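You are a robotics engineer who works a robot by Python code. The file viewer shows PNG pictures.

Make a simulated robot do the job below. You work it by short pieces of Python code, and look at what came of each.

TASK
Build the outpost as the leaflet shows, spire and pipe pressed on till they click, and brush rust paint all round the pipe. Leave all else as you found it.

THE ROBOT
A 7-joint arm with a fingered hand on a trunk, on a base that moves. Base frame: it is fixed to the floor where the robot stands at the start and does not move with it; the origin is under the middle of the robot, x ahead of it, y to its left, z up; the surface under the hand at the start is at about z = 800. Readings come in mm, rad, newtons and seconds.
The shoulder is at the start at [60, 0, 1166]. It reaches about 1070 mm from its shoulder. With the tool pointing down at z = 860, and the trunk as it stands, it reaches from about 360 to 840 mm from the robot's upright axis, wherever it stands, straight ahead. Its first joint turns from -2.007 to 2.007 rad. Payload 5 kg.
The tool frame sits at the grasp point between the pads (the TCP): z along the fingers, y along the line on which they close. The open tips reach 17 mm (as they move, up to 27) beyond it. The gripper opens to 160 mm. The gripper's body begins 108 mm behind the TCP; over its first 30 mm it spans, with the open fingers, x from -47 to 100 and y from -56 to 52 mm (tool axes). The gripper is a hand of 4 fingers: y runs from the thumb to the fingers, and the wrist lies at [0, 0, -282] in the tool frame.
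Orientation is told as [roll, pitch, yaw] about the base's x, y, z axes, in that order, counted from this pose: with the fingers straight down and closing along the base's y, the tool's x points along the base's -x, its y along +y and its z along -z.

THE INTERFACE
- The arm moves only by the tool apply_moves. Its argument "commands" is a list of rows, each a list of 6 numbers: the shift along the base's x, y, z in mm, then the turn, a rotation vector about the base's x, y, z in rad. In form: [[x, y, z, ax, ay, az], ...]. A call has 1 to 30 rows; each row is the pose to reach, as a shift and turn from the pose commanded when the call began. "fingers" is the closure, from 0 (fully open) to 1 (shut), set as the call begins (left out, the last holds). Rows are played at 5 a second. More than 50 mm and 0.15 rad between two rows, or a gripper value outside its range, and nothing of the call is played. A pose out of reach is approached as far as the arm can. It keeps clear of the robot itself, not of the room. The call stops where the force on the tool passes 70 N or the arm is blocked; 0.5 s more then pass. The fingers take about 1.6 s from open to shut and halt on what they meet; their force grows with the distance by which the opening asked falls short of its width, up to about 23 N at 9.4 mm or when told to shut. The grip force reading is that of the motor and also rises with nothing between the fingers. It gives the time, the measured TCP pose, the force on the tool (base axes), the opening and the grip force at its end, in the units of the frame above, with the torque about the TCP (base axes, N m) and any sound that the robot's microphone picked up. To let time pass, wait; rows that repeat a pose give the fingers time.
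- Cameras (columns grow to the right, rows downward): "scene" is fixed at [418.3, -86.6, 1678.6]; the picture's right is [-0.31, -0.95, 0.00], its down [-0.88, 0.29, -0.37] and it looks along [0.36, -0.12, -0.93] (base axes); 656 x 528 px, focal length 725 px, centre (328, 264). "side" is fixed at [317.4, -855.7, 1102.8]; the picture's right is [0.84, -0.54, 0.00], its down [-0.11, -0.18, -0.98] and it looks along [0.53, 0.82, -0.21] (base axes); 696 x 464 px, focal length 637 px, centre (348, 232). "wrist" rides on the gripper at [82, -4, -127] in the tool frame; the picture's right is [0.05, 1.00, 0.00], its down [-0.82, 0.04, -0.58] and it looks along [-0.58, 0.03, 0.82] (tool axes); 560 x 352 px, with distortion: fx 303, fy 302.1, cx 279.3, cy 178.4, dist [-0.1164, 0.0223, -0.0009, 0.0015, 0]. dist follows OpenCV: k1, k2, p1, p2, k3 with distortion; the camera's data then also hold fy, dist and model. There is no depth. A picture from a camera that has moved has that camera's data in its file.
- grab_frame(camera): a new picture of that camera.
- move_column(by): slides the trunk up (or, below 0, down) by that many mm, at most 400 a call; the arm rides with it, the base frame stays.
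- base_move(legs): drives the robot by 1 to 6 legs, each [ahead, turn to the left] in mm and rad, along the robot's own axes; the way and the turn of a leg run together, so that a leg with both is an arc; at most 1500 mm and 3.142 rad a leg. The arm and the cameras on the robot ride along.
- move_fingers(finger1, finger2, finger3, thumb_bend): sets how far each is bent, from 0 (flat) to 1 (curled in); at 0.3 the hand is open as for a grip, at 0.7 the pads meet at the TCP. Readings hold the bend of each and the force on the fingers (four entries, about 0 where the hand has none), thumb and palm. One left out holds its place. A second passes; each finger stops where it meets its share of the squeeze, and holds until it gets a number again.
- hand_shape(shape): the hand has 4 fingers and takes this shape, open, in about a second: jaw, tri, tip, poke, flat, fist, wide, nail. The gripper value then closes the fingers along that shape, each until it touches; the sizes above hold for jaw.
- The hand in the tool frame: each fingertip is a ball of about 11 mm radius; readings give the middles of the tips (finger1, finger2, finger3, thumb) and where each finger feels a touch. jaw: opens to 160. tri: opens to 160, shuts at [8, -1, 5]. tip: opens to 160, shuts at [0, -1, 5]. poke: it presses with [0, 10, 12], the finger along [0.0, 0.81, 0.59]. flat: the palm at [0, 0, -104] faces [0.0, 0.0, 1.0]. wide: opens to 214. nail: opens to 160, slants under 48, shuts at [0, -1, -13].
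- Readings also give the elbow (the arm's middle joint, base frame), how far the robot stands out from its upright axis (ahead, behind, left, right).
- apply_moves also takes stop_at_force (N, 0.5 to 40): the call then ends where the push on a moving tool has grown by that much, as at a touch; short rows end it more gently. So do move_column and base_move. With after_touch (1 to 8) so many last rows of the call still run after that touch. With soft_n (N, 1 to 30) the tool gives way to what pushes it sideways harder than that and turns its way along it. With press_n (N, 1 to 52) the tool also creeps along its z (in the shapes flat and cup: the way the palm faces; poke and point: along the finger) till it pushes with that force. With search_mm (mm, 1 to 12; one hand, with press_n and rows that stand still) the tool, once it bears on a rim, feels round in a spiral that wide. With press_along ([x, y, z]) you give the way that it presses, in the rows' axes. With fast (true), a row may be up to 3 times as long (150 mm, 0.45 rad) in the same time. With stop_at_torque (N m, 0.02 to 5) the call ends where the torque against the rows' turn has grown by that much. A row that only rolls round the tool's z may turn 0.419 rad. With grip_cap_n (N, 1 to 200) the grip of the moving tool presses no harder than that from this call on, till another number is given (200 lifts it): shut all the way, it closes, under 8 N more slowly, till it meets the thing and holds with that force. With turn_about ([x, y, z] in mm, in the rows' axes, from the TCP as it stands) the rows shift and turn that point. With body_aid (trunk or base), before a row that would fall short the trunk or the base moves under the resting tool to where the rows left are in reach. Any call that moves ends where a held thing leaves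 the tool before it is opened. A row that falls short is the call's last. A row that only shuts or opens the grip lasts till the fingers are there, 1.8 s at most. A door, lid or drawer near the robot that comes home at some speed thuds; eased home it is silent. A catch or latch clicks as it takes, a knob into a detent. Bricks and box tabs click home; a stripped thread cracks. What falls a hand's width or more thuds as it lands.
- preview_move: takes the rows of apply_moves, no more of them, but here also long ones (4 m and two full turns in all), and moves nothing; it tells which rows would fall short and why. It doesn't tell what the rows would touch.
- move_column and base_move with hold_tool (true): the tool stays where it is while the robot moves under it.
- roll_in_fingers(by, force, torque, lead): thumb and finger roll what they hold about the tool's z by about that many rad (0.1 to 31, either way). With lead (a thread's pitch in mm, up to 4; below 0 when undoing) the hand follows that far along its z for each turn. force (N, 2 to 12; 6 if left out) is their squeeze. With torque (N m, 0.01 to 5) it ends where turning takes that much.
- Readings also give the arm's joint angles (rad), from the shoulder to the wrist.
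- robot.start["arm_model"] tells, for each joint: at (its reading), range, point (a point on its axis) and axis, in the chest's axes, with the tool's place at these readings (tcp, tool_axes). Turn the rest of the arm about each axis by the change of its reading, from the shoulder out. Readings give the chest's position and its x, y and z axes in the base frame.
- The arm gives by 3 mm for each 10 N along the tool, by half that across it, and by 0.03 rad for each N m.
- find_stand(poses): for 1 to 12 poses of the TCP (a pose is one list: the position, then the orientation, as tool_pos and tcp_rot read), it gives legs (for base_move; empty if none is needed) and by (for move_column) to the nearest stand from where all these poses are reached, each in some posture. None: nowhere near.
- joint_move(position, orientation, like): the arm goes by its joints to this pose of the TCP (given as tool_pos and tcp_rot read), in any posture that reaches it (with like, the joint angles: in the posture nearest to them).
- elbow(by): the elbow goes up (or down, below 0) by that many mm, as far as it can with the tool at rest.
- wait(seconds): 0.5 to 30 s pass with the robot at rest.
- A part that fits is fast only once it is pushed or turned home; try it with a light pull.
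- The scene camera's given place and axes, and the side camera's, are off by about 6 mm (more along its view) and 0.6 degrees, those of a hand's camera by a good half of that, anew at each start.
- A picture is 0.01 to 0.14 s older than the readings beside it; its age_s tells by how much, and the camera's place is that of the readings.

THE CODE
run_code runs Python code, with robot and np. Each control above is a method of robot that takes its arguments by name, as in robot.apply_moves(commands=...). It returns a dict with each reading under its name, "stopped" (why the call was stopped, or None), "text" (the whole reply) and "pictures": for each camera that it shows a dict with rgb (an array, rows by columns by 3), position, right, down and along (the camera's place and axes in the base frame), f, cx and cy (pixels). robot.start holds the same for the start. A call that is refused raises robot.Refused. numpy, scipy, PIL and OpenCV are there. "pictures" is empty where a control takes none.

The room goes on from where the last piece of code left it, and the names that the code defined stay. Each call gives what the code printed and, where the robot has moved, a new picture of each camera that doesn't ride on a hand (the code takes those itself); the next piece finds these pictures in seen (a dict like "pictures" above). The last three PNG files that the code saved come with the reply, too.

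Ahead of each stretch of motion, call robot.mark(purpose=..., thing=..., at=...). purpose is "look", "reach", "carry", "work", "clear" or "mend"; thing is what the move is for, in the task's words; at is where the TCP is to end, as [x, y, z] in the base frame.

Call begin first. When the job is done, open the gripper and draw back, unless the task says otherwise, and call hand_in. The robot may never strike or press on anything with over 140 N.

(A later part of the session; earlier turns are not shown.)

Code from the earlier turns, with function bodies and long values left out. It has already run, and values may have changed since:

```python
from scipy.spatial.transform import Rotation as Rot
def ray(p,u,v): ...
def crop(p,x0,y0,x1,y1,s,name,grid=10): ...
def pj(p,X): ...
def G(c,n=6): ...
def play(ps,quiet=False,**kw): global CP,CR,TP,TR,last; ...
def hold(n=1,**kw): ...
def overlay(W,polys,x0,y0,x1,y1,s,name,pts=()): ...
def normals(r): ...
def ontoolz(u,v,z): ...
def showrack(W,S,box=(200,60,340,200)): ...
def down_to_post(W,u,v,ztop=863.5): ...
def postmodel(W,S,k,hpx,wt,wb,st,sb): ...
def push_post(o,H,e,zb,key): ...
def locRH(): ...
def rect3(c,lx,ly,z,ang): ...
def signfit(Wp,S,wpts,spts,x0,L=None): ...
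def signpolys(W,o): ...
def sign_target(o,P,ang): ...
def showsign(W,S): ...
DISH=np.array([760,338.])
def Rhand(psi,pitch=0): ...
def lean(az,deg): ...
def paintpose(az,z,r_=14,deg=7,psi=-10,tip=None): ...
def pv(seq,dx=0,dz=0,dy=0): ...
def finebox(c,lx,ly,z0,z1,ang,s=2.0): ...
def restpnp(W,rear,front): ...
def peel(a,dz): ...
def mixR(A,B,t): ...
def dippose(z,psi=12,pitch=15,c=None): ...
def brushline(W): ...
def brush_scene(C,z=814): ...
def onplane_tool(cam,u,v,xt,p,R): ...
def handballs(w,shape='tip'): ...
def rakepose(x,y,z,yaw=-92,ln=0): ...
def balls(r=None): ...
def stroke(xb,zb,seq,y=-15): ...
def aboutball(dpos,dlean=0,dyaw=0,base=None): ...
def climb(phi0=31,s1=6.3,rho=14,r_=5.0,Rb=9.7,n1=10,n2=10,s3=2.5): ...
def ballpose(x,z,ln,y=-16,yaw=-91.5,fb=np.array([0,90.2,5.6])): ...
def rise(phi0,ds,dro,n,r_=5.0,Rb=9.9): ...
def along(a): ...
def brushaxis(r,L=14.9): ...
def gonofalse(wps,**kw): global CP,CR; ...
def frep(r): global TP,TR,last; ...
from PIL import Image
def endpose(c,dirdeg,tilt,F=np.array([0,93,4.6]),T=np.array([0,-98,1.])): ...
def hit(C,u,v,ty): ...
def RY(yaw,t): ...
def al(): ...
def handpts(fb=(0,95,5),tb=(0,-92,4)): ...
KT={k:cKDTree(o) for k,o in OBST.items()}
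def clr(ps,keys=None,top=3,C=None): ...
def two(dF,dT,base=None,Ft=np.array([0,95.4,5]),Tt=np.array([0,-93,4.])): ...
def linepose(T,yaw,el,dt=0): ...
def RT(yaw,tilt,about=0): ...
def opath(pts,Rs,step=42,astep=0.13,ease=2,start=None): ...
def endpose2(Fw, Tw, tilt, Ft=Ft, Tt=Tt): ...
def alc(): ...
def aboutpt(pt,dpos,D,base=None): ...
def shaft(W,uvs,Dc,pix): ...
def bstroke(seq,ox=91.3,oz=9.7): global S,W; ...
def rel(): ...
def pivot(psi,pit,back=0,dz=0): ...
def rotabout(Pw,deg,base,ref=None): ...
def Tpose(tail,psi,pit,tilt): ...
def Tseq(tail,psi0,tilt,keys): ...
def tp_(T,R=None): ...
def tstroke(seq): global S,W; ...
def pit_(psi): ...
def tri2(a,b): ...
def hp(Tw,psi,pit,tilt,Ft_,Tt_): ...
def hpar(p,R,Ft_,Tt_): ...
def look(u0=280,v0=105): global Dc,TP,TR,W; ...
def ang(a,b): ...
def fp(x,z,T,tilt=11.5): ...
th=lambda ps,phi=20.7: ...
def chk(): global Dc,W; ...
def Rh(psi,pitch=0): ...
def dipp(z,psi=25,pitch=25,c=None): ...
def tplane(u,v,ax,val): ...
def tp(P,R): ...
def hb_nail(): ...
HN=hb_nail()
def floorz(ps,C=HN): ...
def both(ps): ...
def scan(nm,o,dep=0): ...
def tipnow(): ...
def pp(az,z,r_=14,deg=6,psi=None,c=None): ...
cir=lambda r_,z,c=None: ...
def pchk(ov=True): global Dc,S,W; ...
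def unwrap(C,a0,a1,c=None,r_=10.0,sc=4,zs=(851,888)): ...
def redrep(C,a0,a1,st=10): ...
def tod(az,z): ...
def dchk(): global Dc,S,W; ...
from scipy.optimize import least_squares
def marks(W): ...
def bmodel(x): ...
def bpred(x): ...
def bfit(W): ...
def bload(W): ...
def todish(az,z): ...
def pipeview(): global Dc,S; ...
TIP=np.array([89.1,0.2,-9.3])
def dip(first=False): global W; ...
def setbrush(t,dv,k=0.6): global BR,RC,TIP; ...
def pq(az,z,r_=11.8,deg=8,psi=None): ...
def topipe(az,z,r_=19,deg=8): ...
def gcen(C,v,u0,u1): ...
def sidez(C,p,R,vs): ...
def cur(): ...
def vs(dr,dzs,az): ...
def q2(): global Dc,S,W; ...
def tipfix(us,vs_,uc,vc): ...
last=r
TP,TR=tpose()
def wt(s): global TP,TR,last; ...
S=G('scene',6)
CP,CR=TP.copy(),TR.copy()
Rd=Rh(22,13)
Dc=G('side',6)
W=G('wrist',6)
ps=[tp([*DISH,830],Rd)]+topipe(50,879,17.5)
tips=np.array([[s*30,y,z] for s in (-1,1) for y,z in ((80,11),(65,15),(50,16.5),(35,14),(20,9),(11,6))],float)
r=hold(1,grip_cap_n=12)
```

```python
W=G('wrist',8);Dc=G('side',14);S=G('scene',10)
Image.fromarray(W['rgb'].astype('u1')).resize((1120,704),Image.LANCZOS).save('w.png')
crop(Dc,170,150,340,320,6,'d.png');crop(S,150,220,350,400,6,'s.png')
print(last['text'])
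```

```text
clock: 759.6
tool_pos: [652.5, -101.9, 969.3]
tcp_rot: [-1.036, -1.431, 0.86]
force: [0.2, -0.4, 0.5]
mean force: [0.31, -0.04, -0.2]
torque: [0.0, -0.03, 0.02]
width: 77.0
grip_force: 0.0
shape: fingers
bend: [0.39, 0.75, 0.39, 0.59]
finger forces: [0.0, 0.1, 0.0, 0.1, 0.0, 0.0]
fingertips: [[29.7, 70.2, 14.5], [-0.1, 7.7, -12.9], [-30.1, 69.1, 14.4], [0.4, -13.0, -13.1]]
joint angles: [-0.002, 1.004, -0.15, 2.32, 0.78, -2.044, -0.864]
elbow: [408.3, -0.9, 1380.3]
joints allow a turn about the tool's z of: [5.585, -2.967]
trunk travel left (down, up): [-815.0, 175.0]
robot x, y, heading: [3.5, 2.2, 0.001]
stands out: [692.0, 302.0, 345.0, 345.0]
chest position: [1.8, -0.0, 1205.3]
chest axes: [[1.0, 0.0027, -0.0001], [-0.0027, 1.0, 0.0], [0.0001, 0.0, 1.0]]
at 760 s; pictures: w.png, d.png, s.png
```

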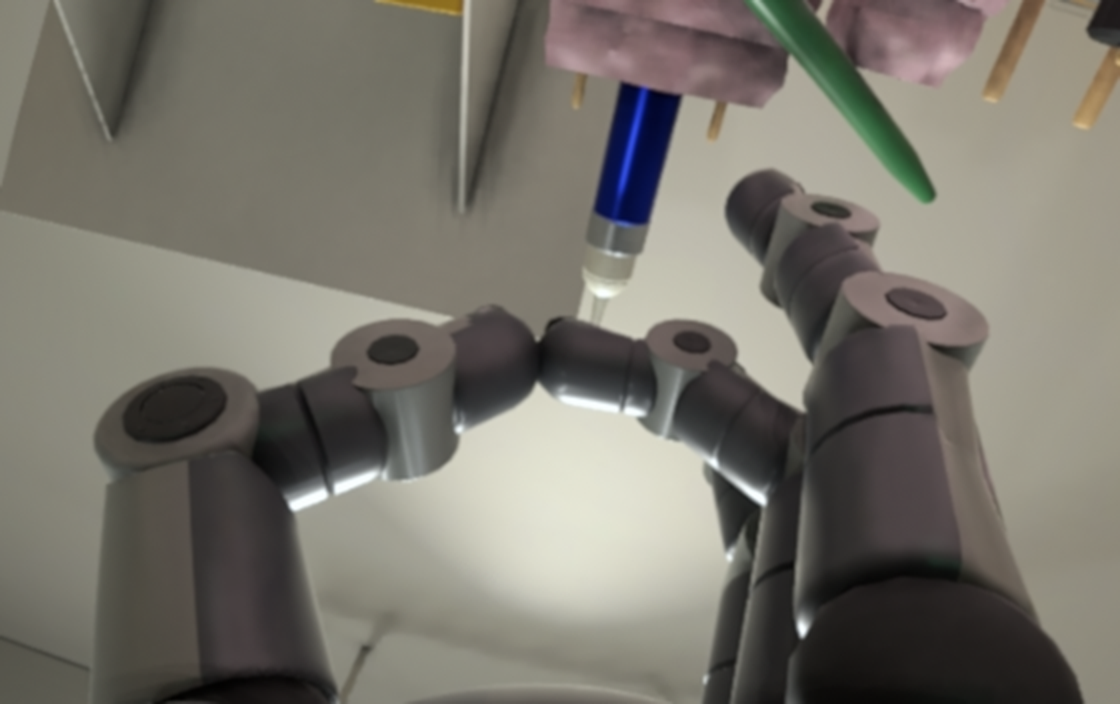

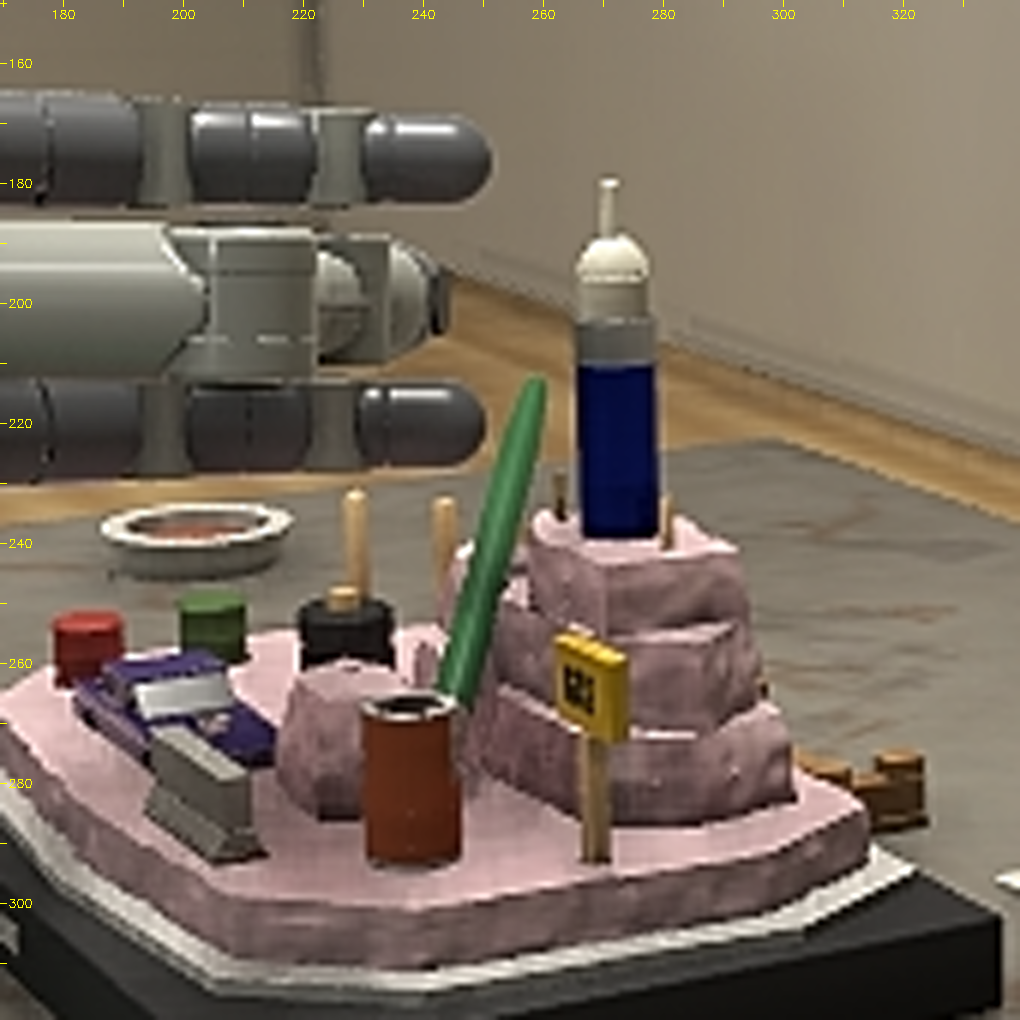

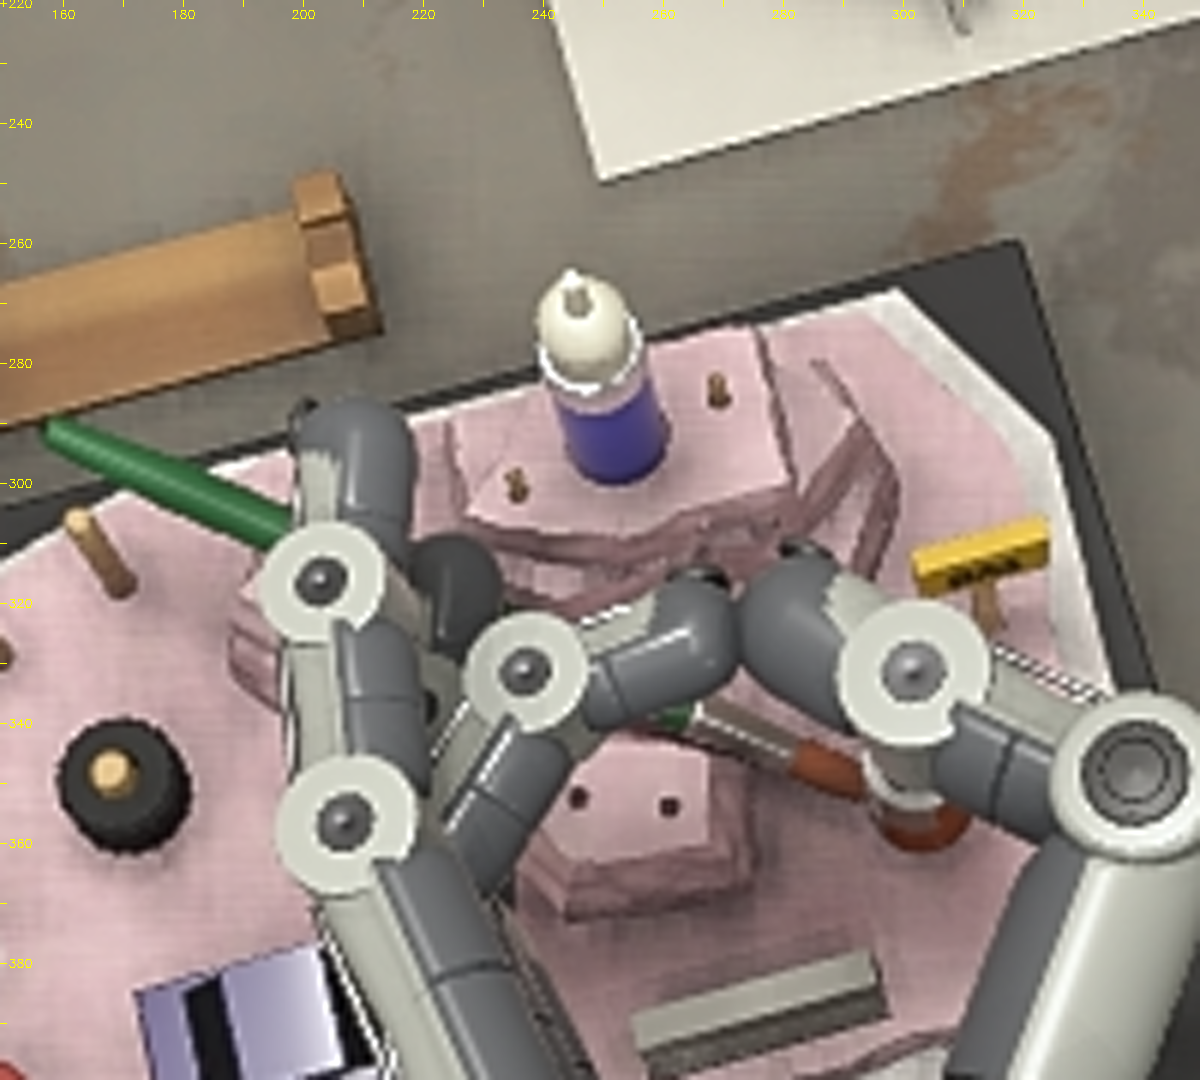

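```python
print({k:(t.data.min(0).round(0),t.data.max(0).round(0)) for k,t in KT.items()})
crop(S,150,280,190,312,24,'s.png');crop(Dc,235,205,275,275,14,'d.png');crop(W,360,0,480,120,8,'w.png')
```

```text
{'stand': (array([ 801., -529.,  811.]), array([ 992., -105., 1074.])), 'skL': (array([694., -72., 855.]), array([697., -69., 920.])), 'skR': (array([ 701., -112.,  855.]), array([ 704., -109.,  920.])), 'peg': (array([667.,   6., 856.]), array([690.,  30., 876.])), 'foam': (array([ 581., -166.,  852.]), array([743.,  78., 852.])), 'rockL': (array([626., -97., 853.]), array([661., -47., 879.])), 'rockS': (array([686., -48., 872.]), array([719., -12., 892.])), 'dish': (array([729., 307., 819.]), array([791., 369., 824.])), 'rack': (array([ 724., -427.,  815.]), array([ 759., -263.,  825.])), 'cell': (array([617., -27., 855.]), array([634.,  10., 855.])), 'car': (array([610., -44., 860.]), array([640.,  27., 868.])), 'slab1': (array([ 673., -133.,  862.]), array([725., -11., 872.])), 'slab2': (array([ 671., -137.,  882.]), array([727., -53., 892.])), 'rest': (array([775., -51., 811.]), array([810.,  48., 829.])), 'slab3': (array([ 674., -122.,  898.]), array([724., -54., 908.])), 'tower': (array([ 692., -100.,  908.]), array([711., -82., 989.])), 'pipe': (array([ 622., -137.,  856.]), array([ 642., -116.,  886.])), 'barrier': (array([ 596., -109.,  861.]), array([606., -63., 871.])), 'red': (array([616.,  47., 856.]), array([634.,  64., 871.])), 'green': (array([650.,  50., 853.]), array([668.,  67., 868.])), 'p1': (array([696.,  56., 856.]), array([702.,  62., 891.])), 'p2': (array([712.,  34., 856.]), array([718.,  40., 891.])), 'p3': (array([719.,   8., 856.]), array([725.,  14., 891.])), 'sign': (array([ 660., -163.,  855.]), array([ 667., -136.,  899.])), 'board':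 (array([ 563., -180.,  834.]), array([754.,  88., 834.])), 'foamrear': (array([ 735., -120.,  853.]), array([740.,   6., 853.]))}
at 760 s; pictures: s.png, d.png, w.png
```

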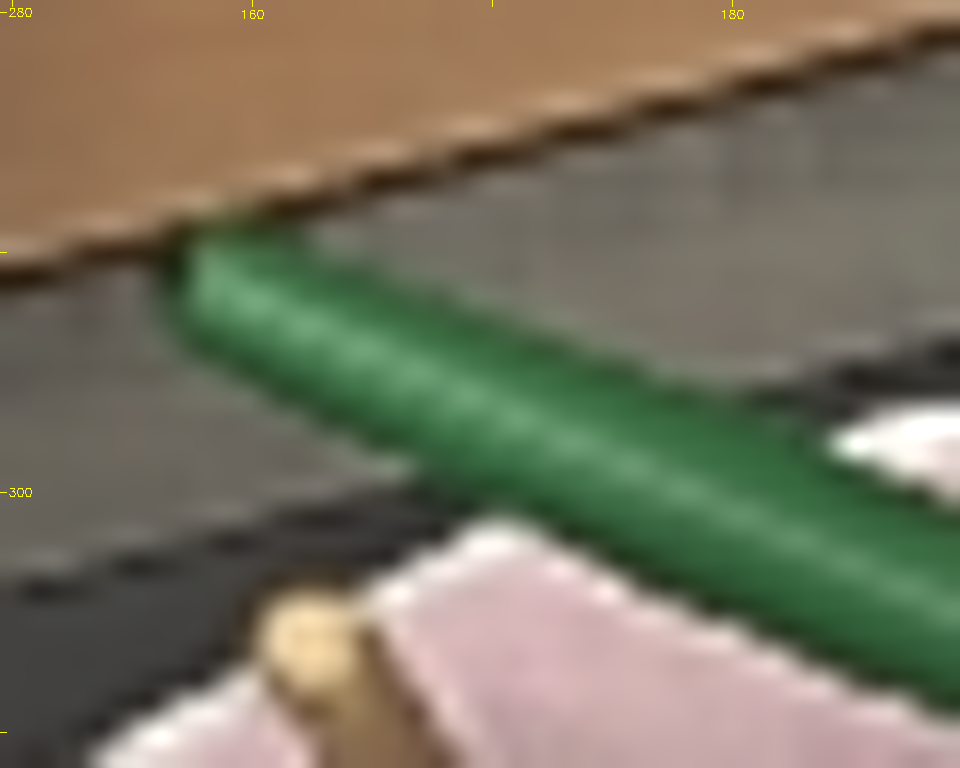

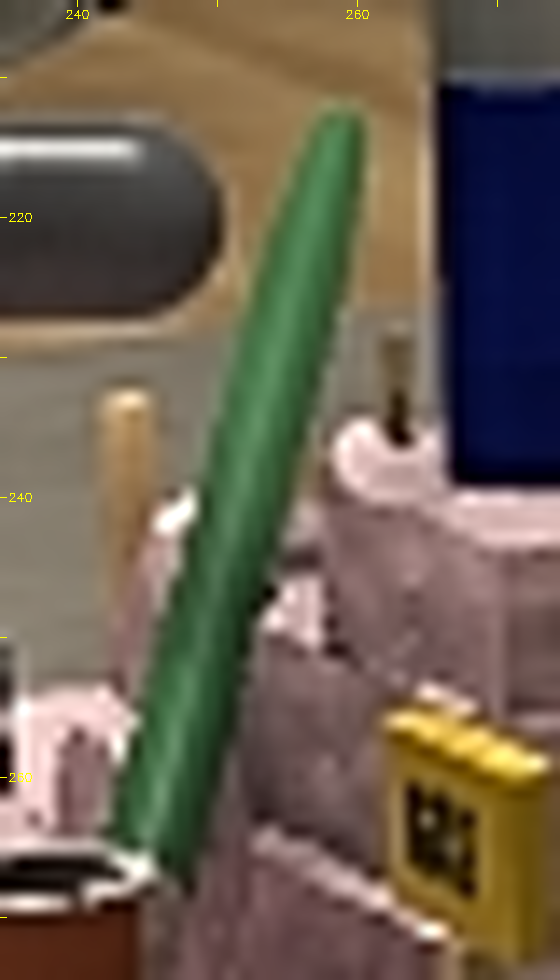

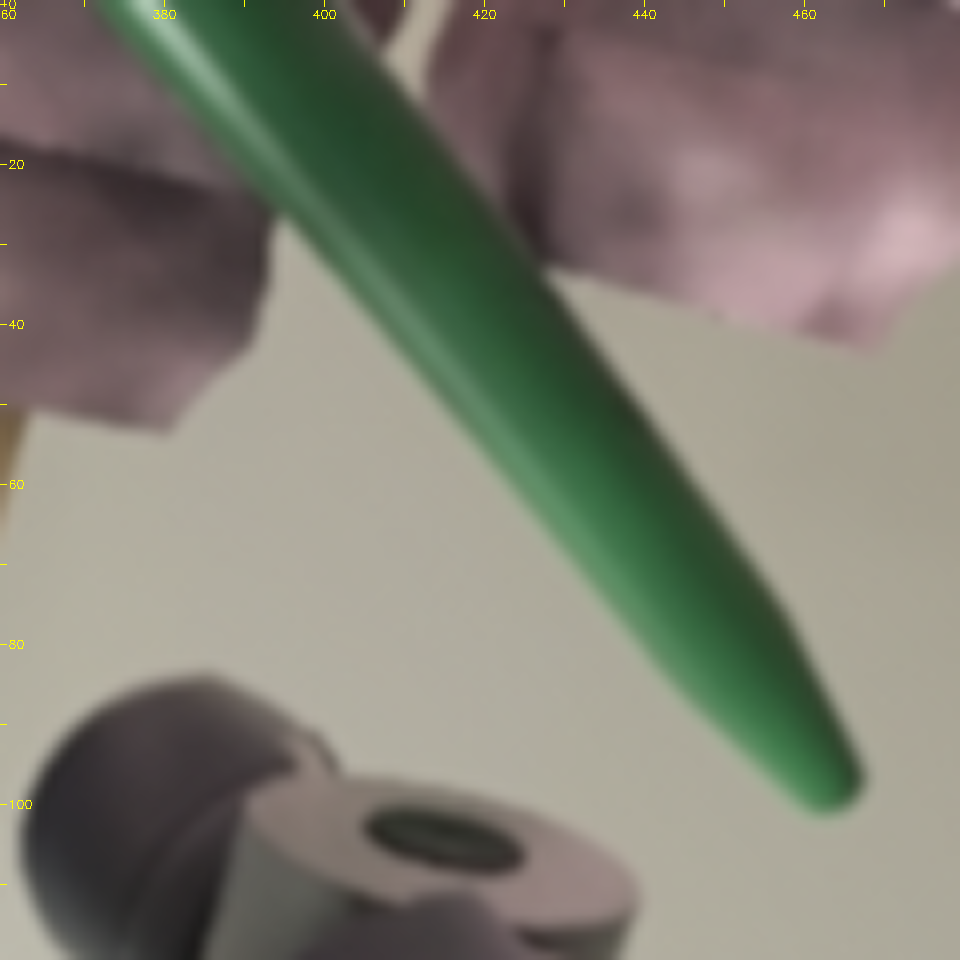

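```python
print(tri2(ray(S,157.3,291),ray(Dc,258.7,213)),tri2(ray(W,463.5,98.5),ray(Dc,258.7,213)),tri2(ray(W,463.5,98.5),ray(S,157.3,291)))
def lined(C,a,b,u,v):
    q=pj(C,np.array([a+(b-a)*s for s in np.linspace(0,1,200)]));d=np.linalg.norm(q-[u,v],axis=1);i=min(max(d.argmin(),1),198);t=q[i+1]-q[i-1];t/=np.linalg.norm(t);e=np.array([u,v])-q[i];return e[0]*t[1]-e[1]*t[0]
def res(x):
    T=x[:3];d=np.array([np.cos(x[3])*np.cos(x[4]),np.sin(x[3])*np.cos(x[4]),np.sin(x[4])]);tip=T-x[5]*d
    o=list(pj(S,T)[0]-[157.3,291])+list(pj(Dc,T)[0]-[258.7,213])+list(0.4*(pj(W,T)[0]-[463.5,98.5]))
    o+=list(pj(S,tip+38.4*d)[0]-[264.3,339])+list(pj(S,tip+16*d)[0]-[282.3,346.3])
    o+=[lined(Dc,tip,T,245.8,263),0.4*lined(W,tip,T,389,1),0.4*lined(W,tip,T,424,45),lined(S,tip,T,189,304.5),(x[5]-171)*0.5]
    return o
sol=least_squares(res,[710,10,930,1.05,0.45,171]);x=sol.x;print(x,np.round(sol.fun,1))
BD=np.array([np.cos(x[3])*np.cos(x[4]),np.sin(x[3])*np.cos(x[4]),np.sin(x[4])]);BT=x[:3]-x[5]*BD
print(BT,BD,np.degrees(x[3:5]))
for s in (5,40,70,80,90,100,110,120,130,150):
    P=BT+s*BD;o={k:t.query(P)[0] for k,t in KT.items()};print(s,P.round(1),[(k,round(v,1)) for k,v in sorted(o.items(),key=lambda kv:kv[1])[:3]])
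```

```text
(array([727.6,   7.6, 926. ]), array([727.6,   7.6, 926. ])) (array([726.5,   6.5, 927.5]), array([726.9,   6.1, 926.3])) (array([727.2,   6.8, 927.6]), array([726.9,   7.4, 927.6]))
[727.5   7.2 927.1   0.9   0.4 169.8] [ 0.1 -0.4  0.  -0.7  0.3 -0.2  0.6 -0.6  0.  -0.2 -0.9 -0.5 -0.3 -0.1 -0.6]
[ 635.9 -117.6  857.4] [0.5 0.7 0.4] [53.7 24.3]
5 [ 638.6 -113.9  859.4] [('pipe', 5.5), ('foam', 7.1), ('rockL', 19.2)]
40 [657.4 -88.2 873.8] [('rockL', 6.7), ('slab1', 15.8), ('slab2', 19.8)]
70 [673.6 -66.1 886.1] [('slab2', 4.4), ('slab3', 12.0), ('slab1', 13.6)]
80 [679.  -58.8 890.2] [('slab2', 2.4), ('slab3', 8.0), ('slab1', 17.8)]
90 [684.4 -51.4 894.3] [('slab2', 7.0), ('slab3', 8.5), ('rockS', 11.9)]
100 [689.8 -44.1 898.4] [('rockS', 6.7), ('slab3', 14.0), ('slab2', 14.4)]
110 [695.2 -36.7 902.6] [('rockS', 10.2), ('slab3', 20.9), ('slab2', 22.0)]
120 [700.6 -29.4 906.7] [('rockS', 14.4), ('slab3', 26.8), ('slab2', 29.6)]
130 [706.  -22.  910.8] [('rockS', 18.3), ('slab3', 33.3), ('slab2', 37.2)]
150 [716.8  -7.3 919. ] [('p3', 32.1), ('rockS', 32.7), ('slab1', 46.7)]
at 760 s; pictures: none, as the robot has not moved
```

```python
print(np.c_[HN[0],HN[1]][HN[0][:,1]<=60].round(0).tolist())
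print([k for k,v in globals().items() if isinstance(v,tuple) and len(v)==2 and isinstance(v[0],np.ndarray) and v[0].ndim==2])
def gpose(s,roll,po,zb=-6.5):
    xa=-BD;ya=np.array([-BD[1],BD[0],0]);ya/=np.linalg.norm(ya);za=np.cross(xa,ya)
    R=np.stack([xa,ya,za],1)@Rot.from_euler('x',roll,degrees=True).as_matrix()@Rot.from_euler('y',po,degrees=True).as_matrix()
    return BT+s*BD-R@[0,-2,zb],R
def cl(ps,C):
    P=np.concatenate([p+C[0]@R.T for p,R in ps]);rr=np.tile(C[1],len(ps));o={k:(t.query(P)[0]-rr).min() for k,t in KT.items()};return sorted(o.items(),key=lambda kv:kv[1])
print(gpose(120,0,0)[1],gpose(120,10,0)[1],gpose(120,0,10)[1])
for s in (110,120,130,140):
  for roll in (-15,-8,0,8,15):
    for po in (0,10,20):
        o=cl([gpose(s,roll,po)],HN)
        if o[0][1]>2: print(s,roll,po,[(k,round(v,1)) for k,v in o[:4]])
```

```text
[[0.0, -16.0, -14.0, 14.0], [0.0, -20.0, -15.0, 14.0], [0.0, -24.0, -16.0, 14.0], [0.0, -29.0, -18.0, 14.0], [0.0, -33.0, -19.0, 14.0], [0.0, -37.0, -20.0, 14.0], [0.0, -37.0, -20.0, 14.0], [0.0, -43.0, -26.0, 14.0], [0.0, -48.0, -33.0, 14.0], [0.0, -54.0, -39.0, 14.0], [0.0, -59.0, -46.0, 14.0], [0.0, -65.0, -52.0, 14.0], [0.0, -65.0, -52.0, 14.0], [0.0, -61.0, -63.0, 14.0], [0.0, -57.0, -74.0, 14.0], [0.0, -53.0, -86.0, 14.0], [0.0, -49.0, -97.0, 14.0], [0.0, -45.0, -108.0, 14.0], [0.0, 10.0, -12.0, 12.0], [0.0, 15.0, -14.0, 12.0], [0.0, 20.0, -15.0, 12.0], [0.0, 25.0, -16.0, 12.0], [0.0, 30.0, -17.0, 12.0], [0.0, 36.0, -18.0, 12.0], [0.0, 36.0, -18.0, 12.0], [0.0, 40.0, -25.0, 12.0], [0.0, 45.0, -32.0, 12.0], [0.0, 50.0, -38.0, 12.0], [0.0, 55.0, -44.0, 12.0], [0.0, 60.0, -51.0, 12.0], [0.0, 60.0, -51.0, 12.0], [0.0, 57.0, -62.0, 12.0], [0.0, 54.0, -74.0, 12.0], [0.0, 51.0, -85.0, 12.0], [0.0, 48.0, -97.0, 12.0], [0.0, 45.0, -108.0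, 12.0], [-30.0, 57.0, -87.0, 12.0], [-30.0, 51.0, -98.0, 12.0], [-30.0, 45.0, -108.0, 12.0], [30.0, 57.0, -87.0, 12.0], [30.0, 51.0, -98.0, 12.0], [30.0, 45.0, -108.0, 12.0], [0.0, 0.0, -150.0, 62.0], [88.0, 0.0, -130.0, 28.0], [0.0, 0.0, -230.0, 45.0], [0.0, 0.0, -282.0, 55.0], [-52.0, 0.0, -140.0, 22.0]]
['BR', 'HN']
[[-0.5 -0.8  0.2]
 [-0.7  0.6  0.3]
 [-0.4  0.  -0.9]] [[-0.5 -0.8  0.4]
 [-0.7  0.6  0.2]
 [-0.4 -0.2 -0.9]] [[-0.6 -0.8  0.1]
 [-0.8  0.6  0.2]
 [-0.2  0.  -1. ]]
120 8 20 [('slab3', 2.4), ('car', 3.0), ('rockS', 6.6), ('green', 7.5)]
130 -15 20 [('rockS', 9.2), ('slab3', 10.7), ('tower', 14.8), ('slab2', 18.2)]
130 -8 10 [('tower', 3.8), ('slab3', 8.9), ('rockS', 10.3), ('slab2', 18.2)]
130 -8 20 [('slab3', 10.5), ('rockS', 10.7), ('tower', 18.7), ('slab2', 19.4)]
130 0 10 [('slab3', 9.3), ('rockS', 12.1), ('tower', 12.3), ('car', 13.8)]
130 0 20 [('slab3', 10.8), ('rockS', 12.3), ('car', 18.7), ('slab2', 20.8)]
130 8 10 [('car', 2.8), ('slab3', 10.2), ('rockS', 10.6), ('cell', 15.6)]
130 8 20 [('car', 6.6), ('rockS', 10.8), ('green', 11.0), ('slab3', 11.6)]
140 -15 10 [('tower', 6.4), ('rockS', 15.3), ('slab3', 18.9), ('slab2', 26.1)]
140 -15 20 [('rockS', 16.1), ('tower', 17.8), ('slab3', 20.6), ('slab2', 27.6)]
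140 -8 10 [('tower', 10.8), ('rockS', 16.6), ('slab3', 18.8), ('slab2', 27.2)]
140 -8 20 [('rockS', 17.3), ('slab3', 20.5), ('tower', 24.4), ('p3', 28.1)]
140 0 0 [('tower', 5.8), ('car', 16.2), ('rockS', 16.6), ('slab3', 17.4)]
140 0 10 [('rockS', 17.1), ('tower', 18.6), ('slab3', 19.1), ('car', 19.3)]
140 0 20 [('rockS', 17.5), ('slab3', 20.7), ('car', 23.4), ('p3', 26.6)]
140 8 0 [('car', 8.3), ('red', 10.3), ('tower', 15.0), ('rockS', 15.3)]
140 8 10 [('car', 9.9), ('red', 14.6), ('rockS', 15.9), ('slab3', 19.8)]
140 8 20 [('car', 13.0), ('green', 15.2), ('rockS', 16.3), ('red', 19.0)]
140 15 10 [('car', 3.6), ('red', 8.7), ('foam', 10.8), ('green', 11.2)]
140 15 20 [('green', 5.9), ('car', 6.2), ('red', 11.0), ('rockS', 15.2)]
at 760 s; pictures: none, as the robot has not moved
```

```python
def chain(pts,r,n=5,x=0): 
    P=np.concatenate([np.linspace(a,b,n) for a,b in zip(pts[:-1],pts[1:])]);return np.c_[np.full(len(P),x),P],np.full(len(P),float(r))
def cat(*L): return np.concatenate([a for a,b in L]),np.concatenate([b for a,b in L])
body=(HN[0][-5:],HN[1][-5:])
idle=cat(*[chain([(123,-12),(108,-33),(85,-64),(45,-108)],12,x=x) for x in (-30,30)])
HO=cat(body,idle,chain([(-93,4),(-92,-22),(-80,-62),(-45,-108)],14),chain([(91,6),(90,-20),(75,-56),(45,-108)],12))
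H20=cat(body,idle,chain([(-24,-9),(-45,-18),(-70,-53),(-45,-108)],14),chain([(21,-8),(44,-17),(65,-52),(45,-108)],12))
KT['brush']=type(KT['pipe'])(np.array([BT+s*BD for s in np.arange(4,170,1.)]))
SG=128;gp,gR=gpose(SG,0,13);print(gp,gR,Rot.from_matrix(gR@Rh(53.7,78.7).T).magnitude())
hp=gp-24*gR[:,2]
ps=opath([(645,-75,1005),(655,-25,1005),(688,-20,965),hp],[Rh(0,15),Rh(25,45),Rh(48,72),gR],step=30,astep=0.125,ease=2)
print(len(ps),pv(ps+[(gp,gR)]))
f=lambda o:[(k,round(v,1)) for k,v in o[:4]]
print('open',f(cl([(TP,TR)]+ps[:8],HO)));print('narrow',f(cl(ps,H20)),f(cl([(gp,gR)],H20)));print('shut',f(cl([(gp,gR)],HN)))
```

```text
[704.1 -21.3 903.6] [[-0.6 -0.8  0.1]
 [-0.8  0.6  0.2]
 [-0.2  0.  -1. ]] 0.0007558886771660227
17 every row is in reach
open [('tower', 16.1), ('peg', 40.8), ('brush', 45.8), ('board', 48.5)]
narrow [('tower', 14.7), ('slab3', 17.6), ('brush', 19.9), ('skL', 26.3)] [('slab3', 5.8), ('rockS', 7.6), ('brush', 8.1), ('slab2', 13.1)]
shut [('brush', 1.3), ('slab3', 7.8), ('rockS', 11.3), ('car', 14.5)]
at 760 s; pictures: scene, side
```

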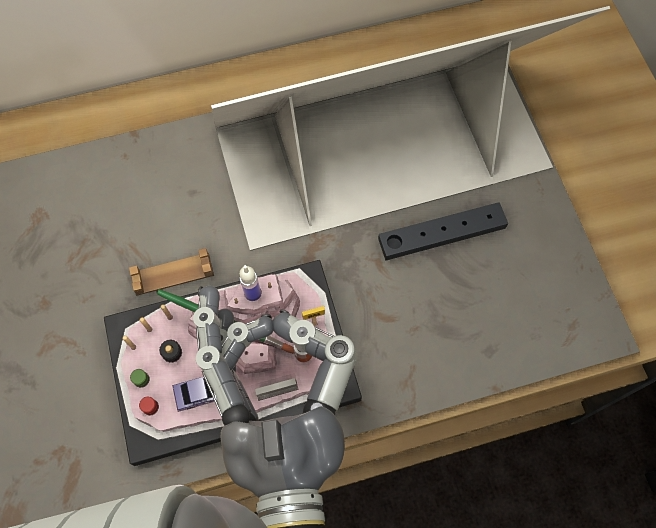

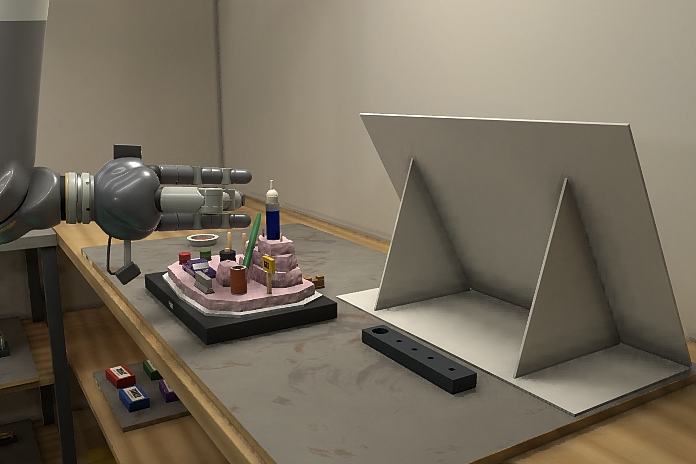

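```python
robot.mark(purpose='mend',thing='brush',at=[float(x) for x in gp])
r=robot.hand_shape(shape='nail');last=r;print(r['fingertips'],r['force'],r['finger forces'])
r=play(ps+[ps[-1]],fingers=0.865);print(r['fingertips'],r['width'])
W=G('wrist',8);Dc=G('side',12);S=G('scene',8)
bl=np.array([BT,BT+169.8*BD]);mk=[BT+s*BD for s in (0,16,38.4,SG,169.8)]
overlay(W,[bl],140,0,420,352,3,'w.png',pts=mk)
tips=[TP+TR@np.array(t) for t in r['fingertips']]
overlay(Dc,[bl],190,170,330,300,7,'d.png',pts=mk+tips)
overlay(S,[bl],130,230,340,400,5,'s.png',pts=mk+tips)
```

```text
[[30.2, 120.9, -10.8], [-0.5, 56.2, 5.4], [-30.0, 120.8, -11.7], [-1.1, -72.7, 4.9]] [0.4, -0.6, 0.1] [0.0, 0.0, 0.0, 0.1, 0.1, 0.0]
t 765.2 true [699.7 -26.2 927.6] err [-1.6 -1.1  0.5] [ 2.  2. -5.] F [0.5, 0.4, -0.1] w 21.8 grip 0.0 ff [0.0, 0.0, 0.0, 0.1, 0.1, 0.1] 
[[30.1, 120.2, -10.3], [0.1, 20.9, -11.9], [-30.3, 124.8, -14.2], [0.0, -23.5, -13.7]] 21.8
at 765 s; pictures: scene, side, w.png, d.png, s.png
```

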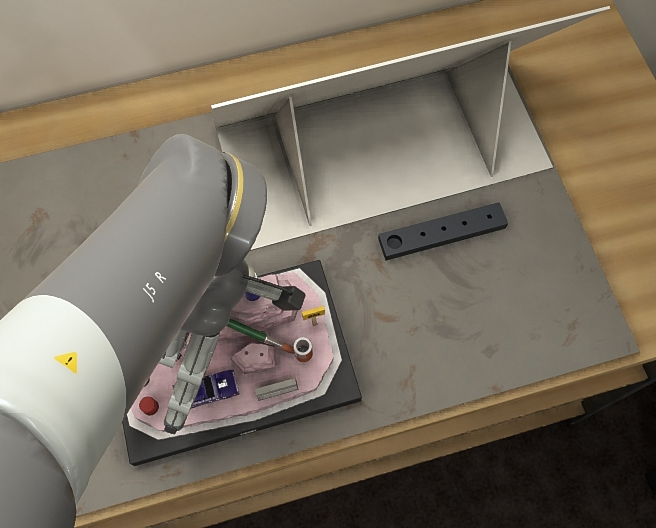

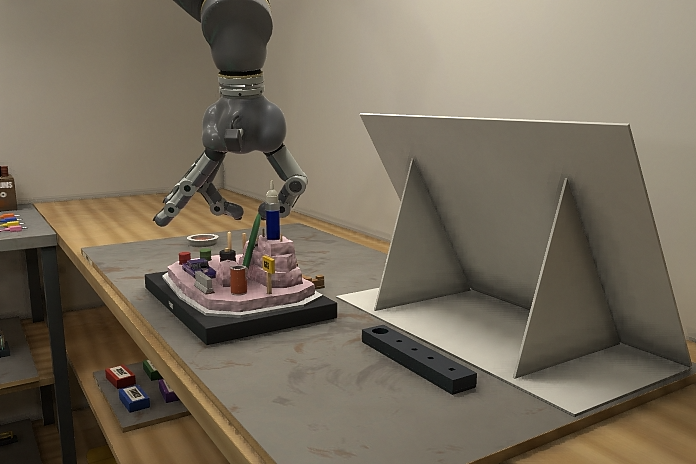

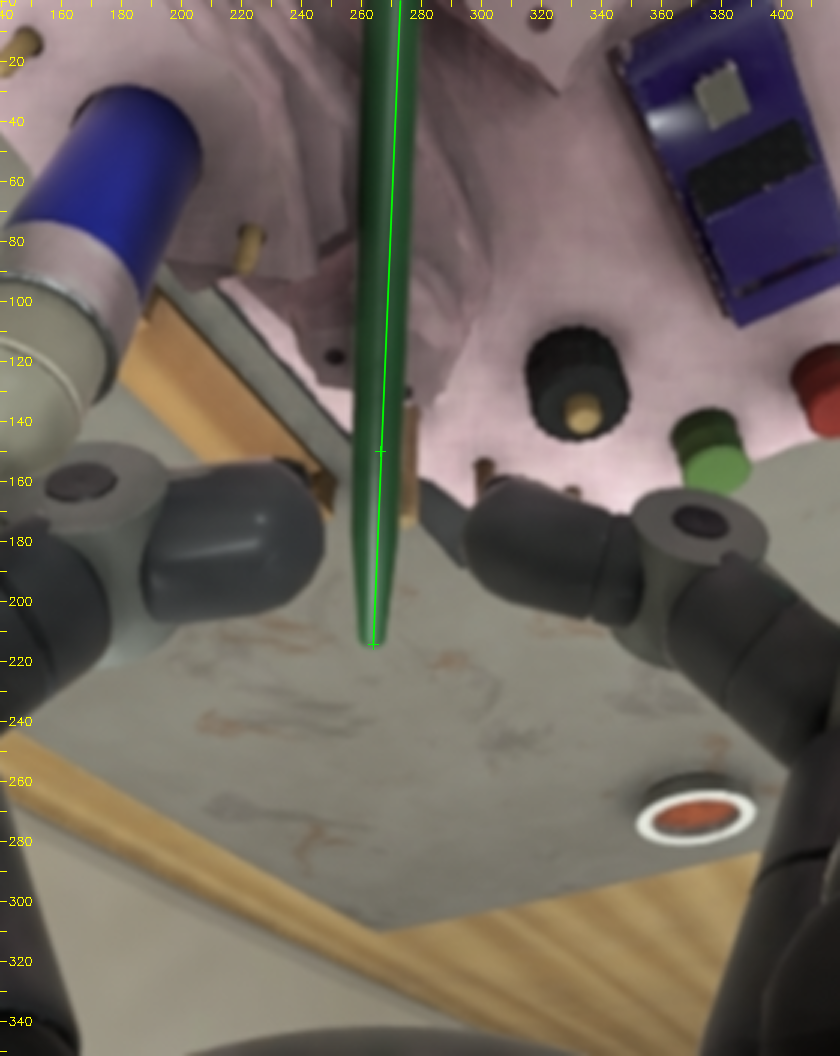

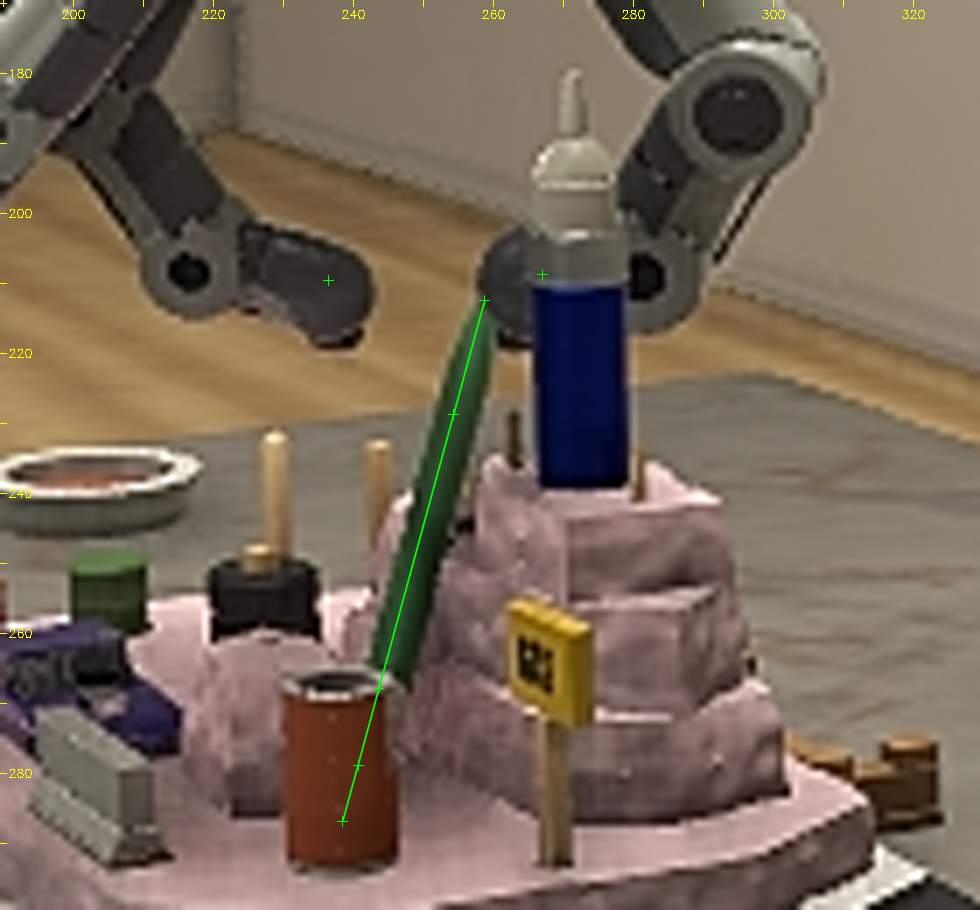

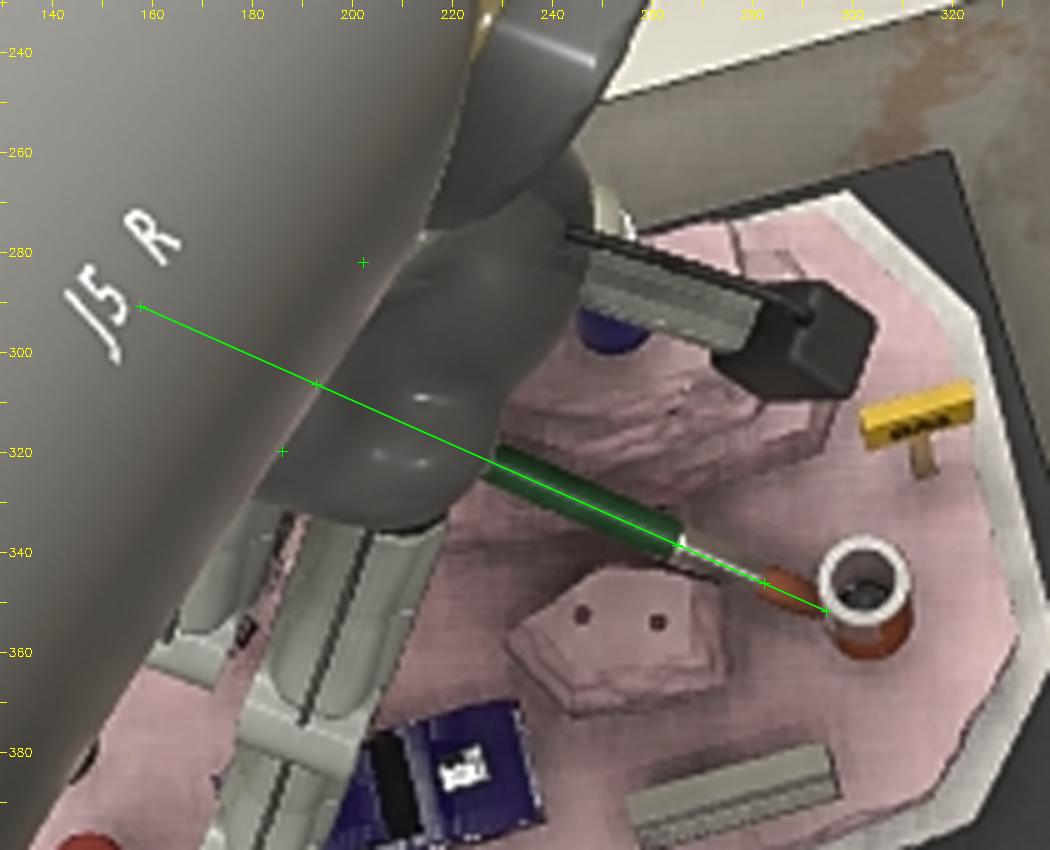

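```python
PG=BT+SG*BD;loc=TR.T@(PG-TP);print('brush in tool',loc,pj(W,PG),pj(W,TP+TR@[0,-1.3,-13]))
dloc=np.array([0,loc[1]-0.3-(-1.3),loc[2]+6.0]);print(dloc)
tgt=CP+TR@dloc
ps=[(CP+TR@[0,dloc[1]*min(1,f_*2.5),dloc[2]*f_],CR) for f_ in (0.2,0.42,0.62,0.78,0.9,1.0)]
print(f(cl(ps,H20)))
r=play(ps,stop_at_force=3);print(TR.T@(PG-TP),r['fingertips'])
W=G('wrist',8);Dc=G('side',12)
overlay(W,[bl],140,0,420,352,3,'w.png',pts=mk)
tips=[TP+TR@np.array(t) for t in r['fingertips']]
overlay(Dc,[bl],210,190,310,290,10,'d.png',pts=mk+tips)
```

```text
brush in tool [-1.8 -2.6 18.3] [[266.1 149.7]] [[266.6 179.7]]
[ 0.  -1.6 24.3]
[('slab3', 5.6), ('rockS', 7.9), ('brush', 9.4), ('slab2', 12.8)]
t 766.8 true [703.3 -20.8 903.3] err [-2.1  1.4  0. ] [ 2.  2. -5.] F [-0.3, 0.5, -0.4] w 21.8 grip 0.1 ff [0.0, 0.0, 0.0, 0.0, 0.0, 0.1] 
[-0.1 -2.9 -6.8] [[30.0, 121.1, -11.7], [0.1, 20.9, -11.9], [-30.3, 124.8, -14.2], [0.0, -23.5, -13.7]]
at 767 s; pictures: scene, side, w.png, d.png
```

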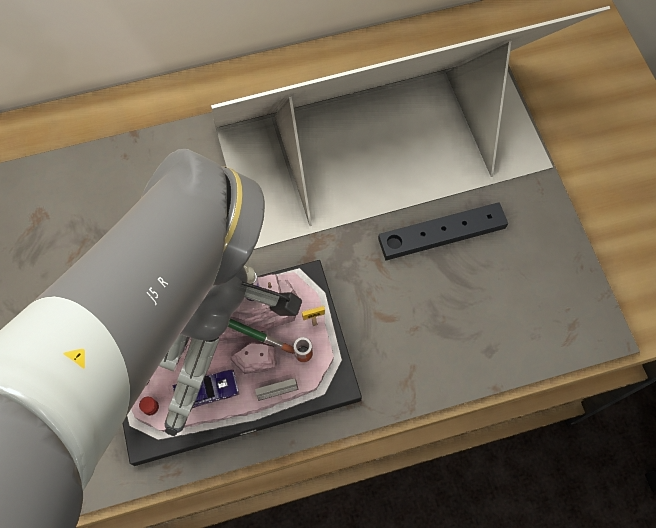

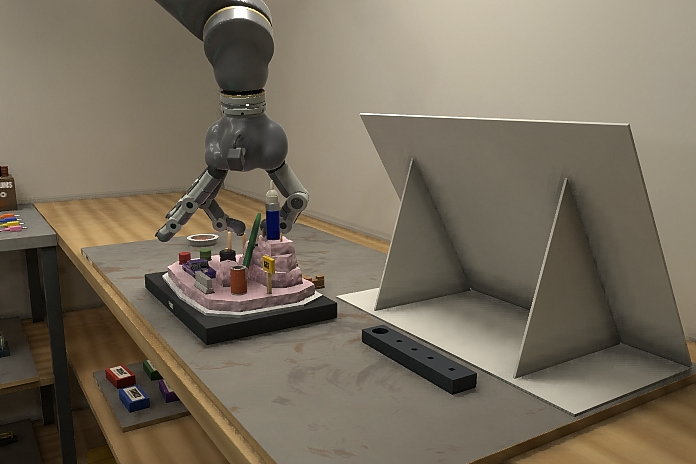

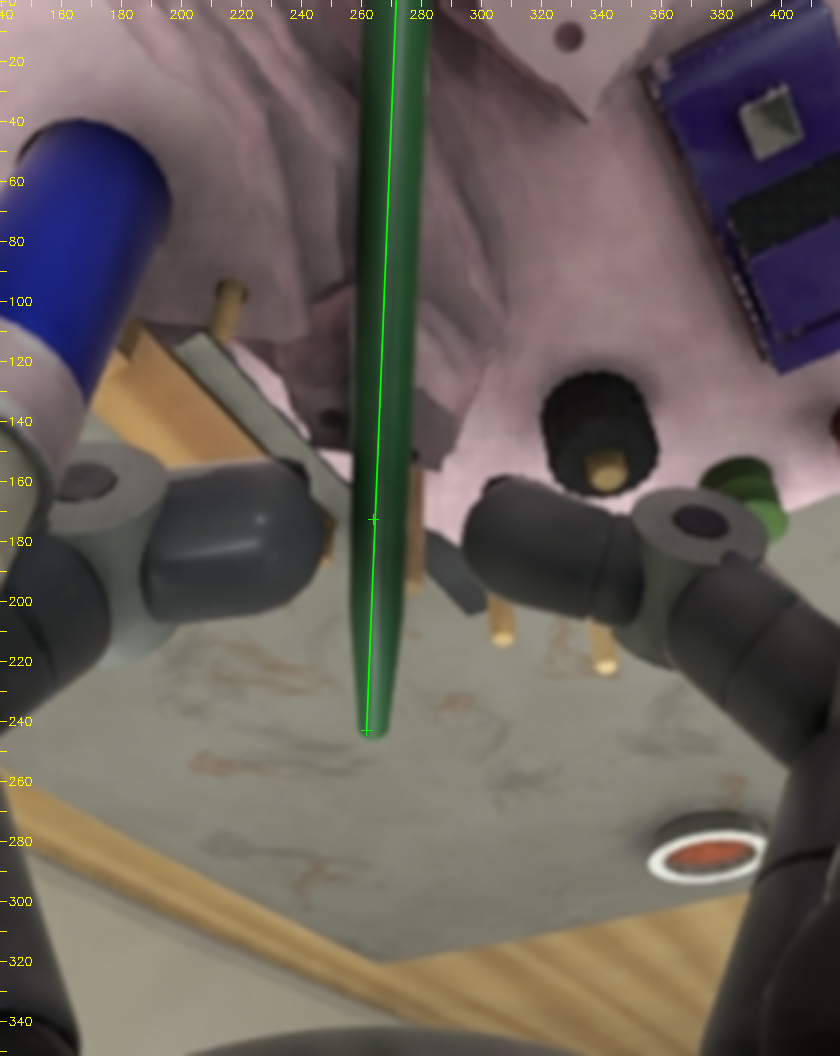

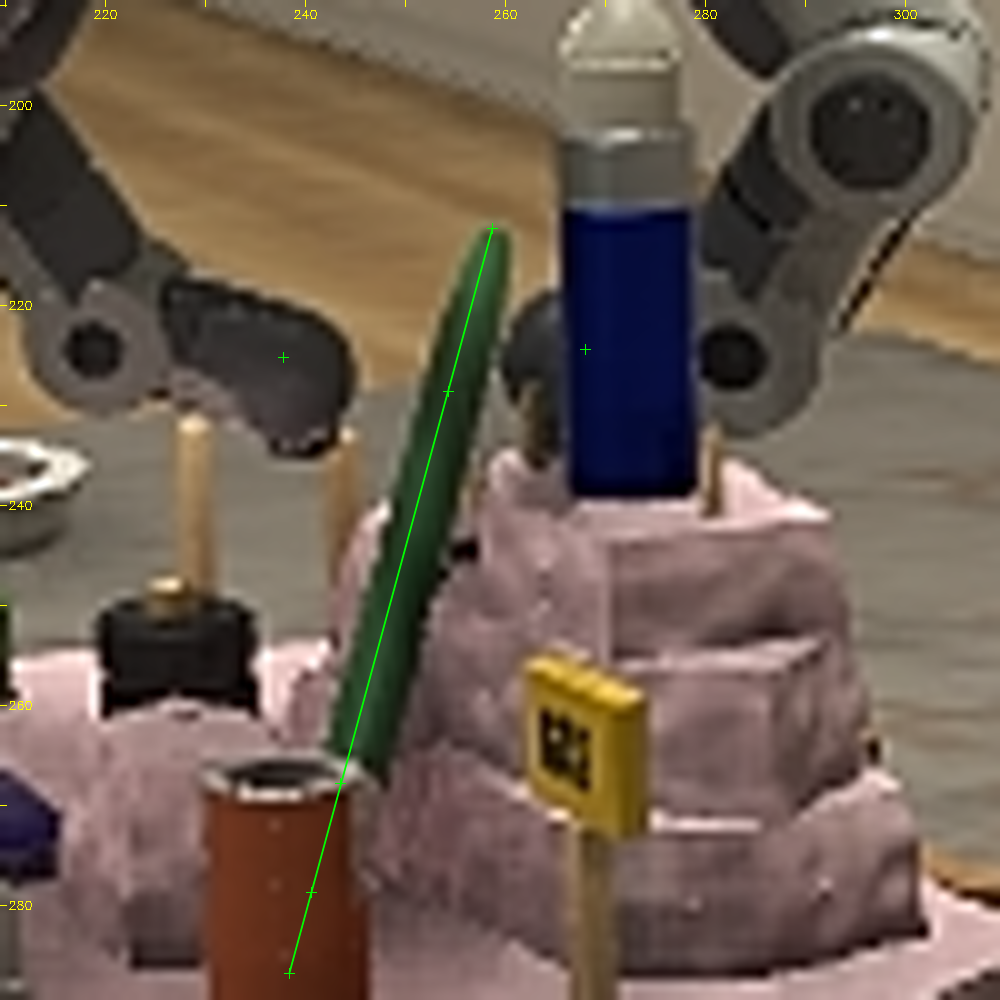

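```python
r=play([(CP+TR@[0,-1.3,-0.3],CR),(CP+TR@[0,-2.3,-0.5],CR)],stop_at_force=3)
r=hold(1,fingers=1.0,grip_cap_n=7);print(r['fingertips'],[l for l in r['text'].split('\n') if l.startswith(('bend','shape'))]);normals(r)
W=G('wrist',8);Dc=G('side',12)
overlay(W,[bl],140,0,420,352,3,'w.png',pts=mk)
tips=[TP+TR@np.array(t) for t in r['fingertips']]
overlay(Dc,[bl],210,190,310,290,10,'d.png',pts=mk+tips)
```

```text
t 767.5 true [705.6 -24.7 903.6] err [-1.6 -1.1 -0.1] [ 1.  1. -5.] F [-0.3, 0.2, 0.1] w 21.8 grip 0.0 ff [0.0, 0.1, 0.0, 0.0, 0.0, 0.0] 
t 769.2 true [705.5 -24.7 903.9] err [-1.7 -1.1  0.2] [ 1.  0. -5.] F [0.1, 0.2, 0.2] w 1.9 grip 3.5 ff [0.1, 5.2, 0.0, 0.0, 4.8, 0.0] 
   >> mean force: [0.02, -0.08, 0.22]
   >> touch: [-, [4.7, 3.9, -3.3], -, [3.9, -6.6, -4.8]]
[[30.1, 113.6, -6.3], [-0.5, 9.8, -11.8], [-29.3, 112.9, -6.6], [0.0, -15.8, -13.3]] ['shape: nail', 'bend: [0.12, 0.74, 0.11, 0.86]']
n [ 0.2 -0.5 -0.8] len 11.6 az -67 el -54
n [-0.7  0.3 -0.7] len 13.1 az 157 el -44
at 769 s; pictures: scene, side, w.png, d.png
```

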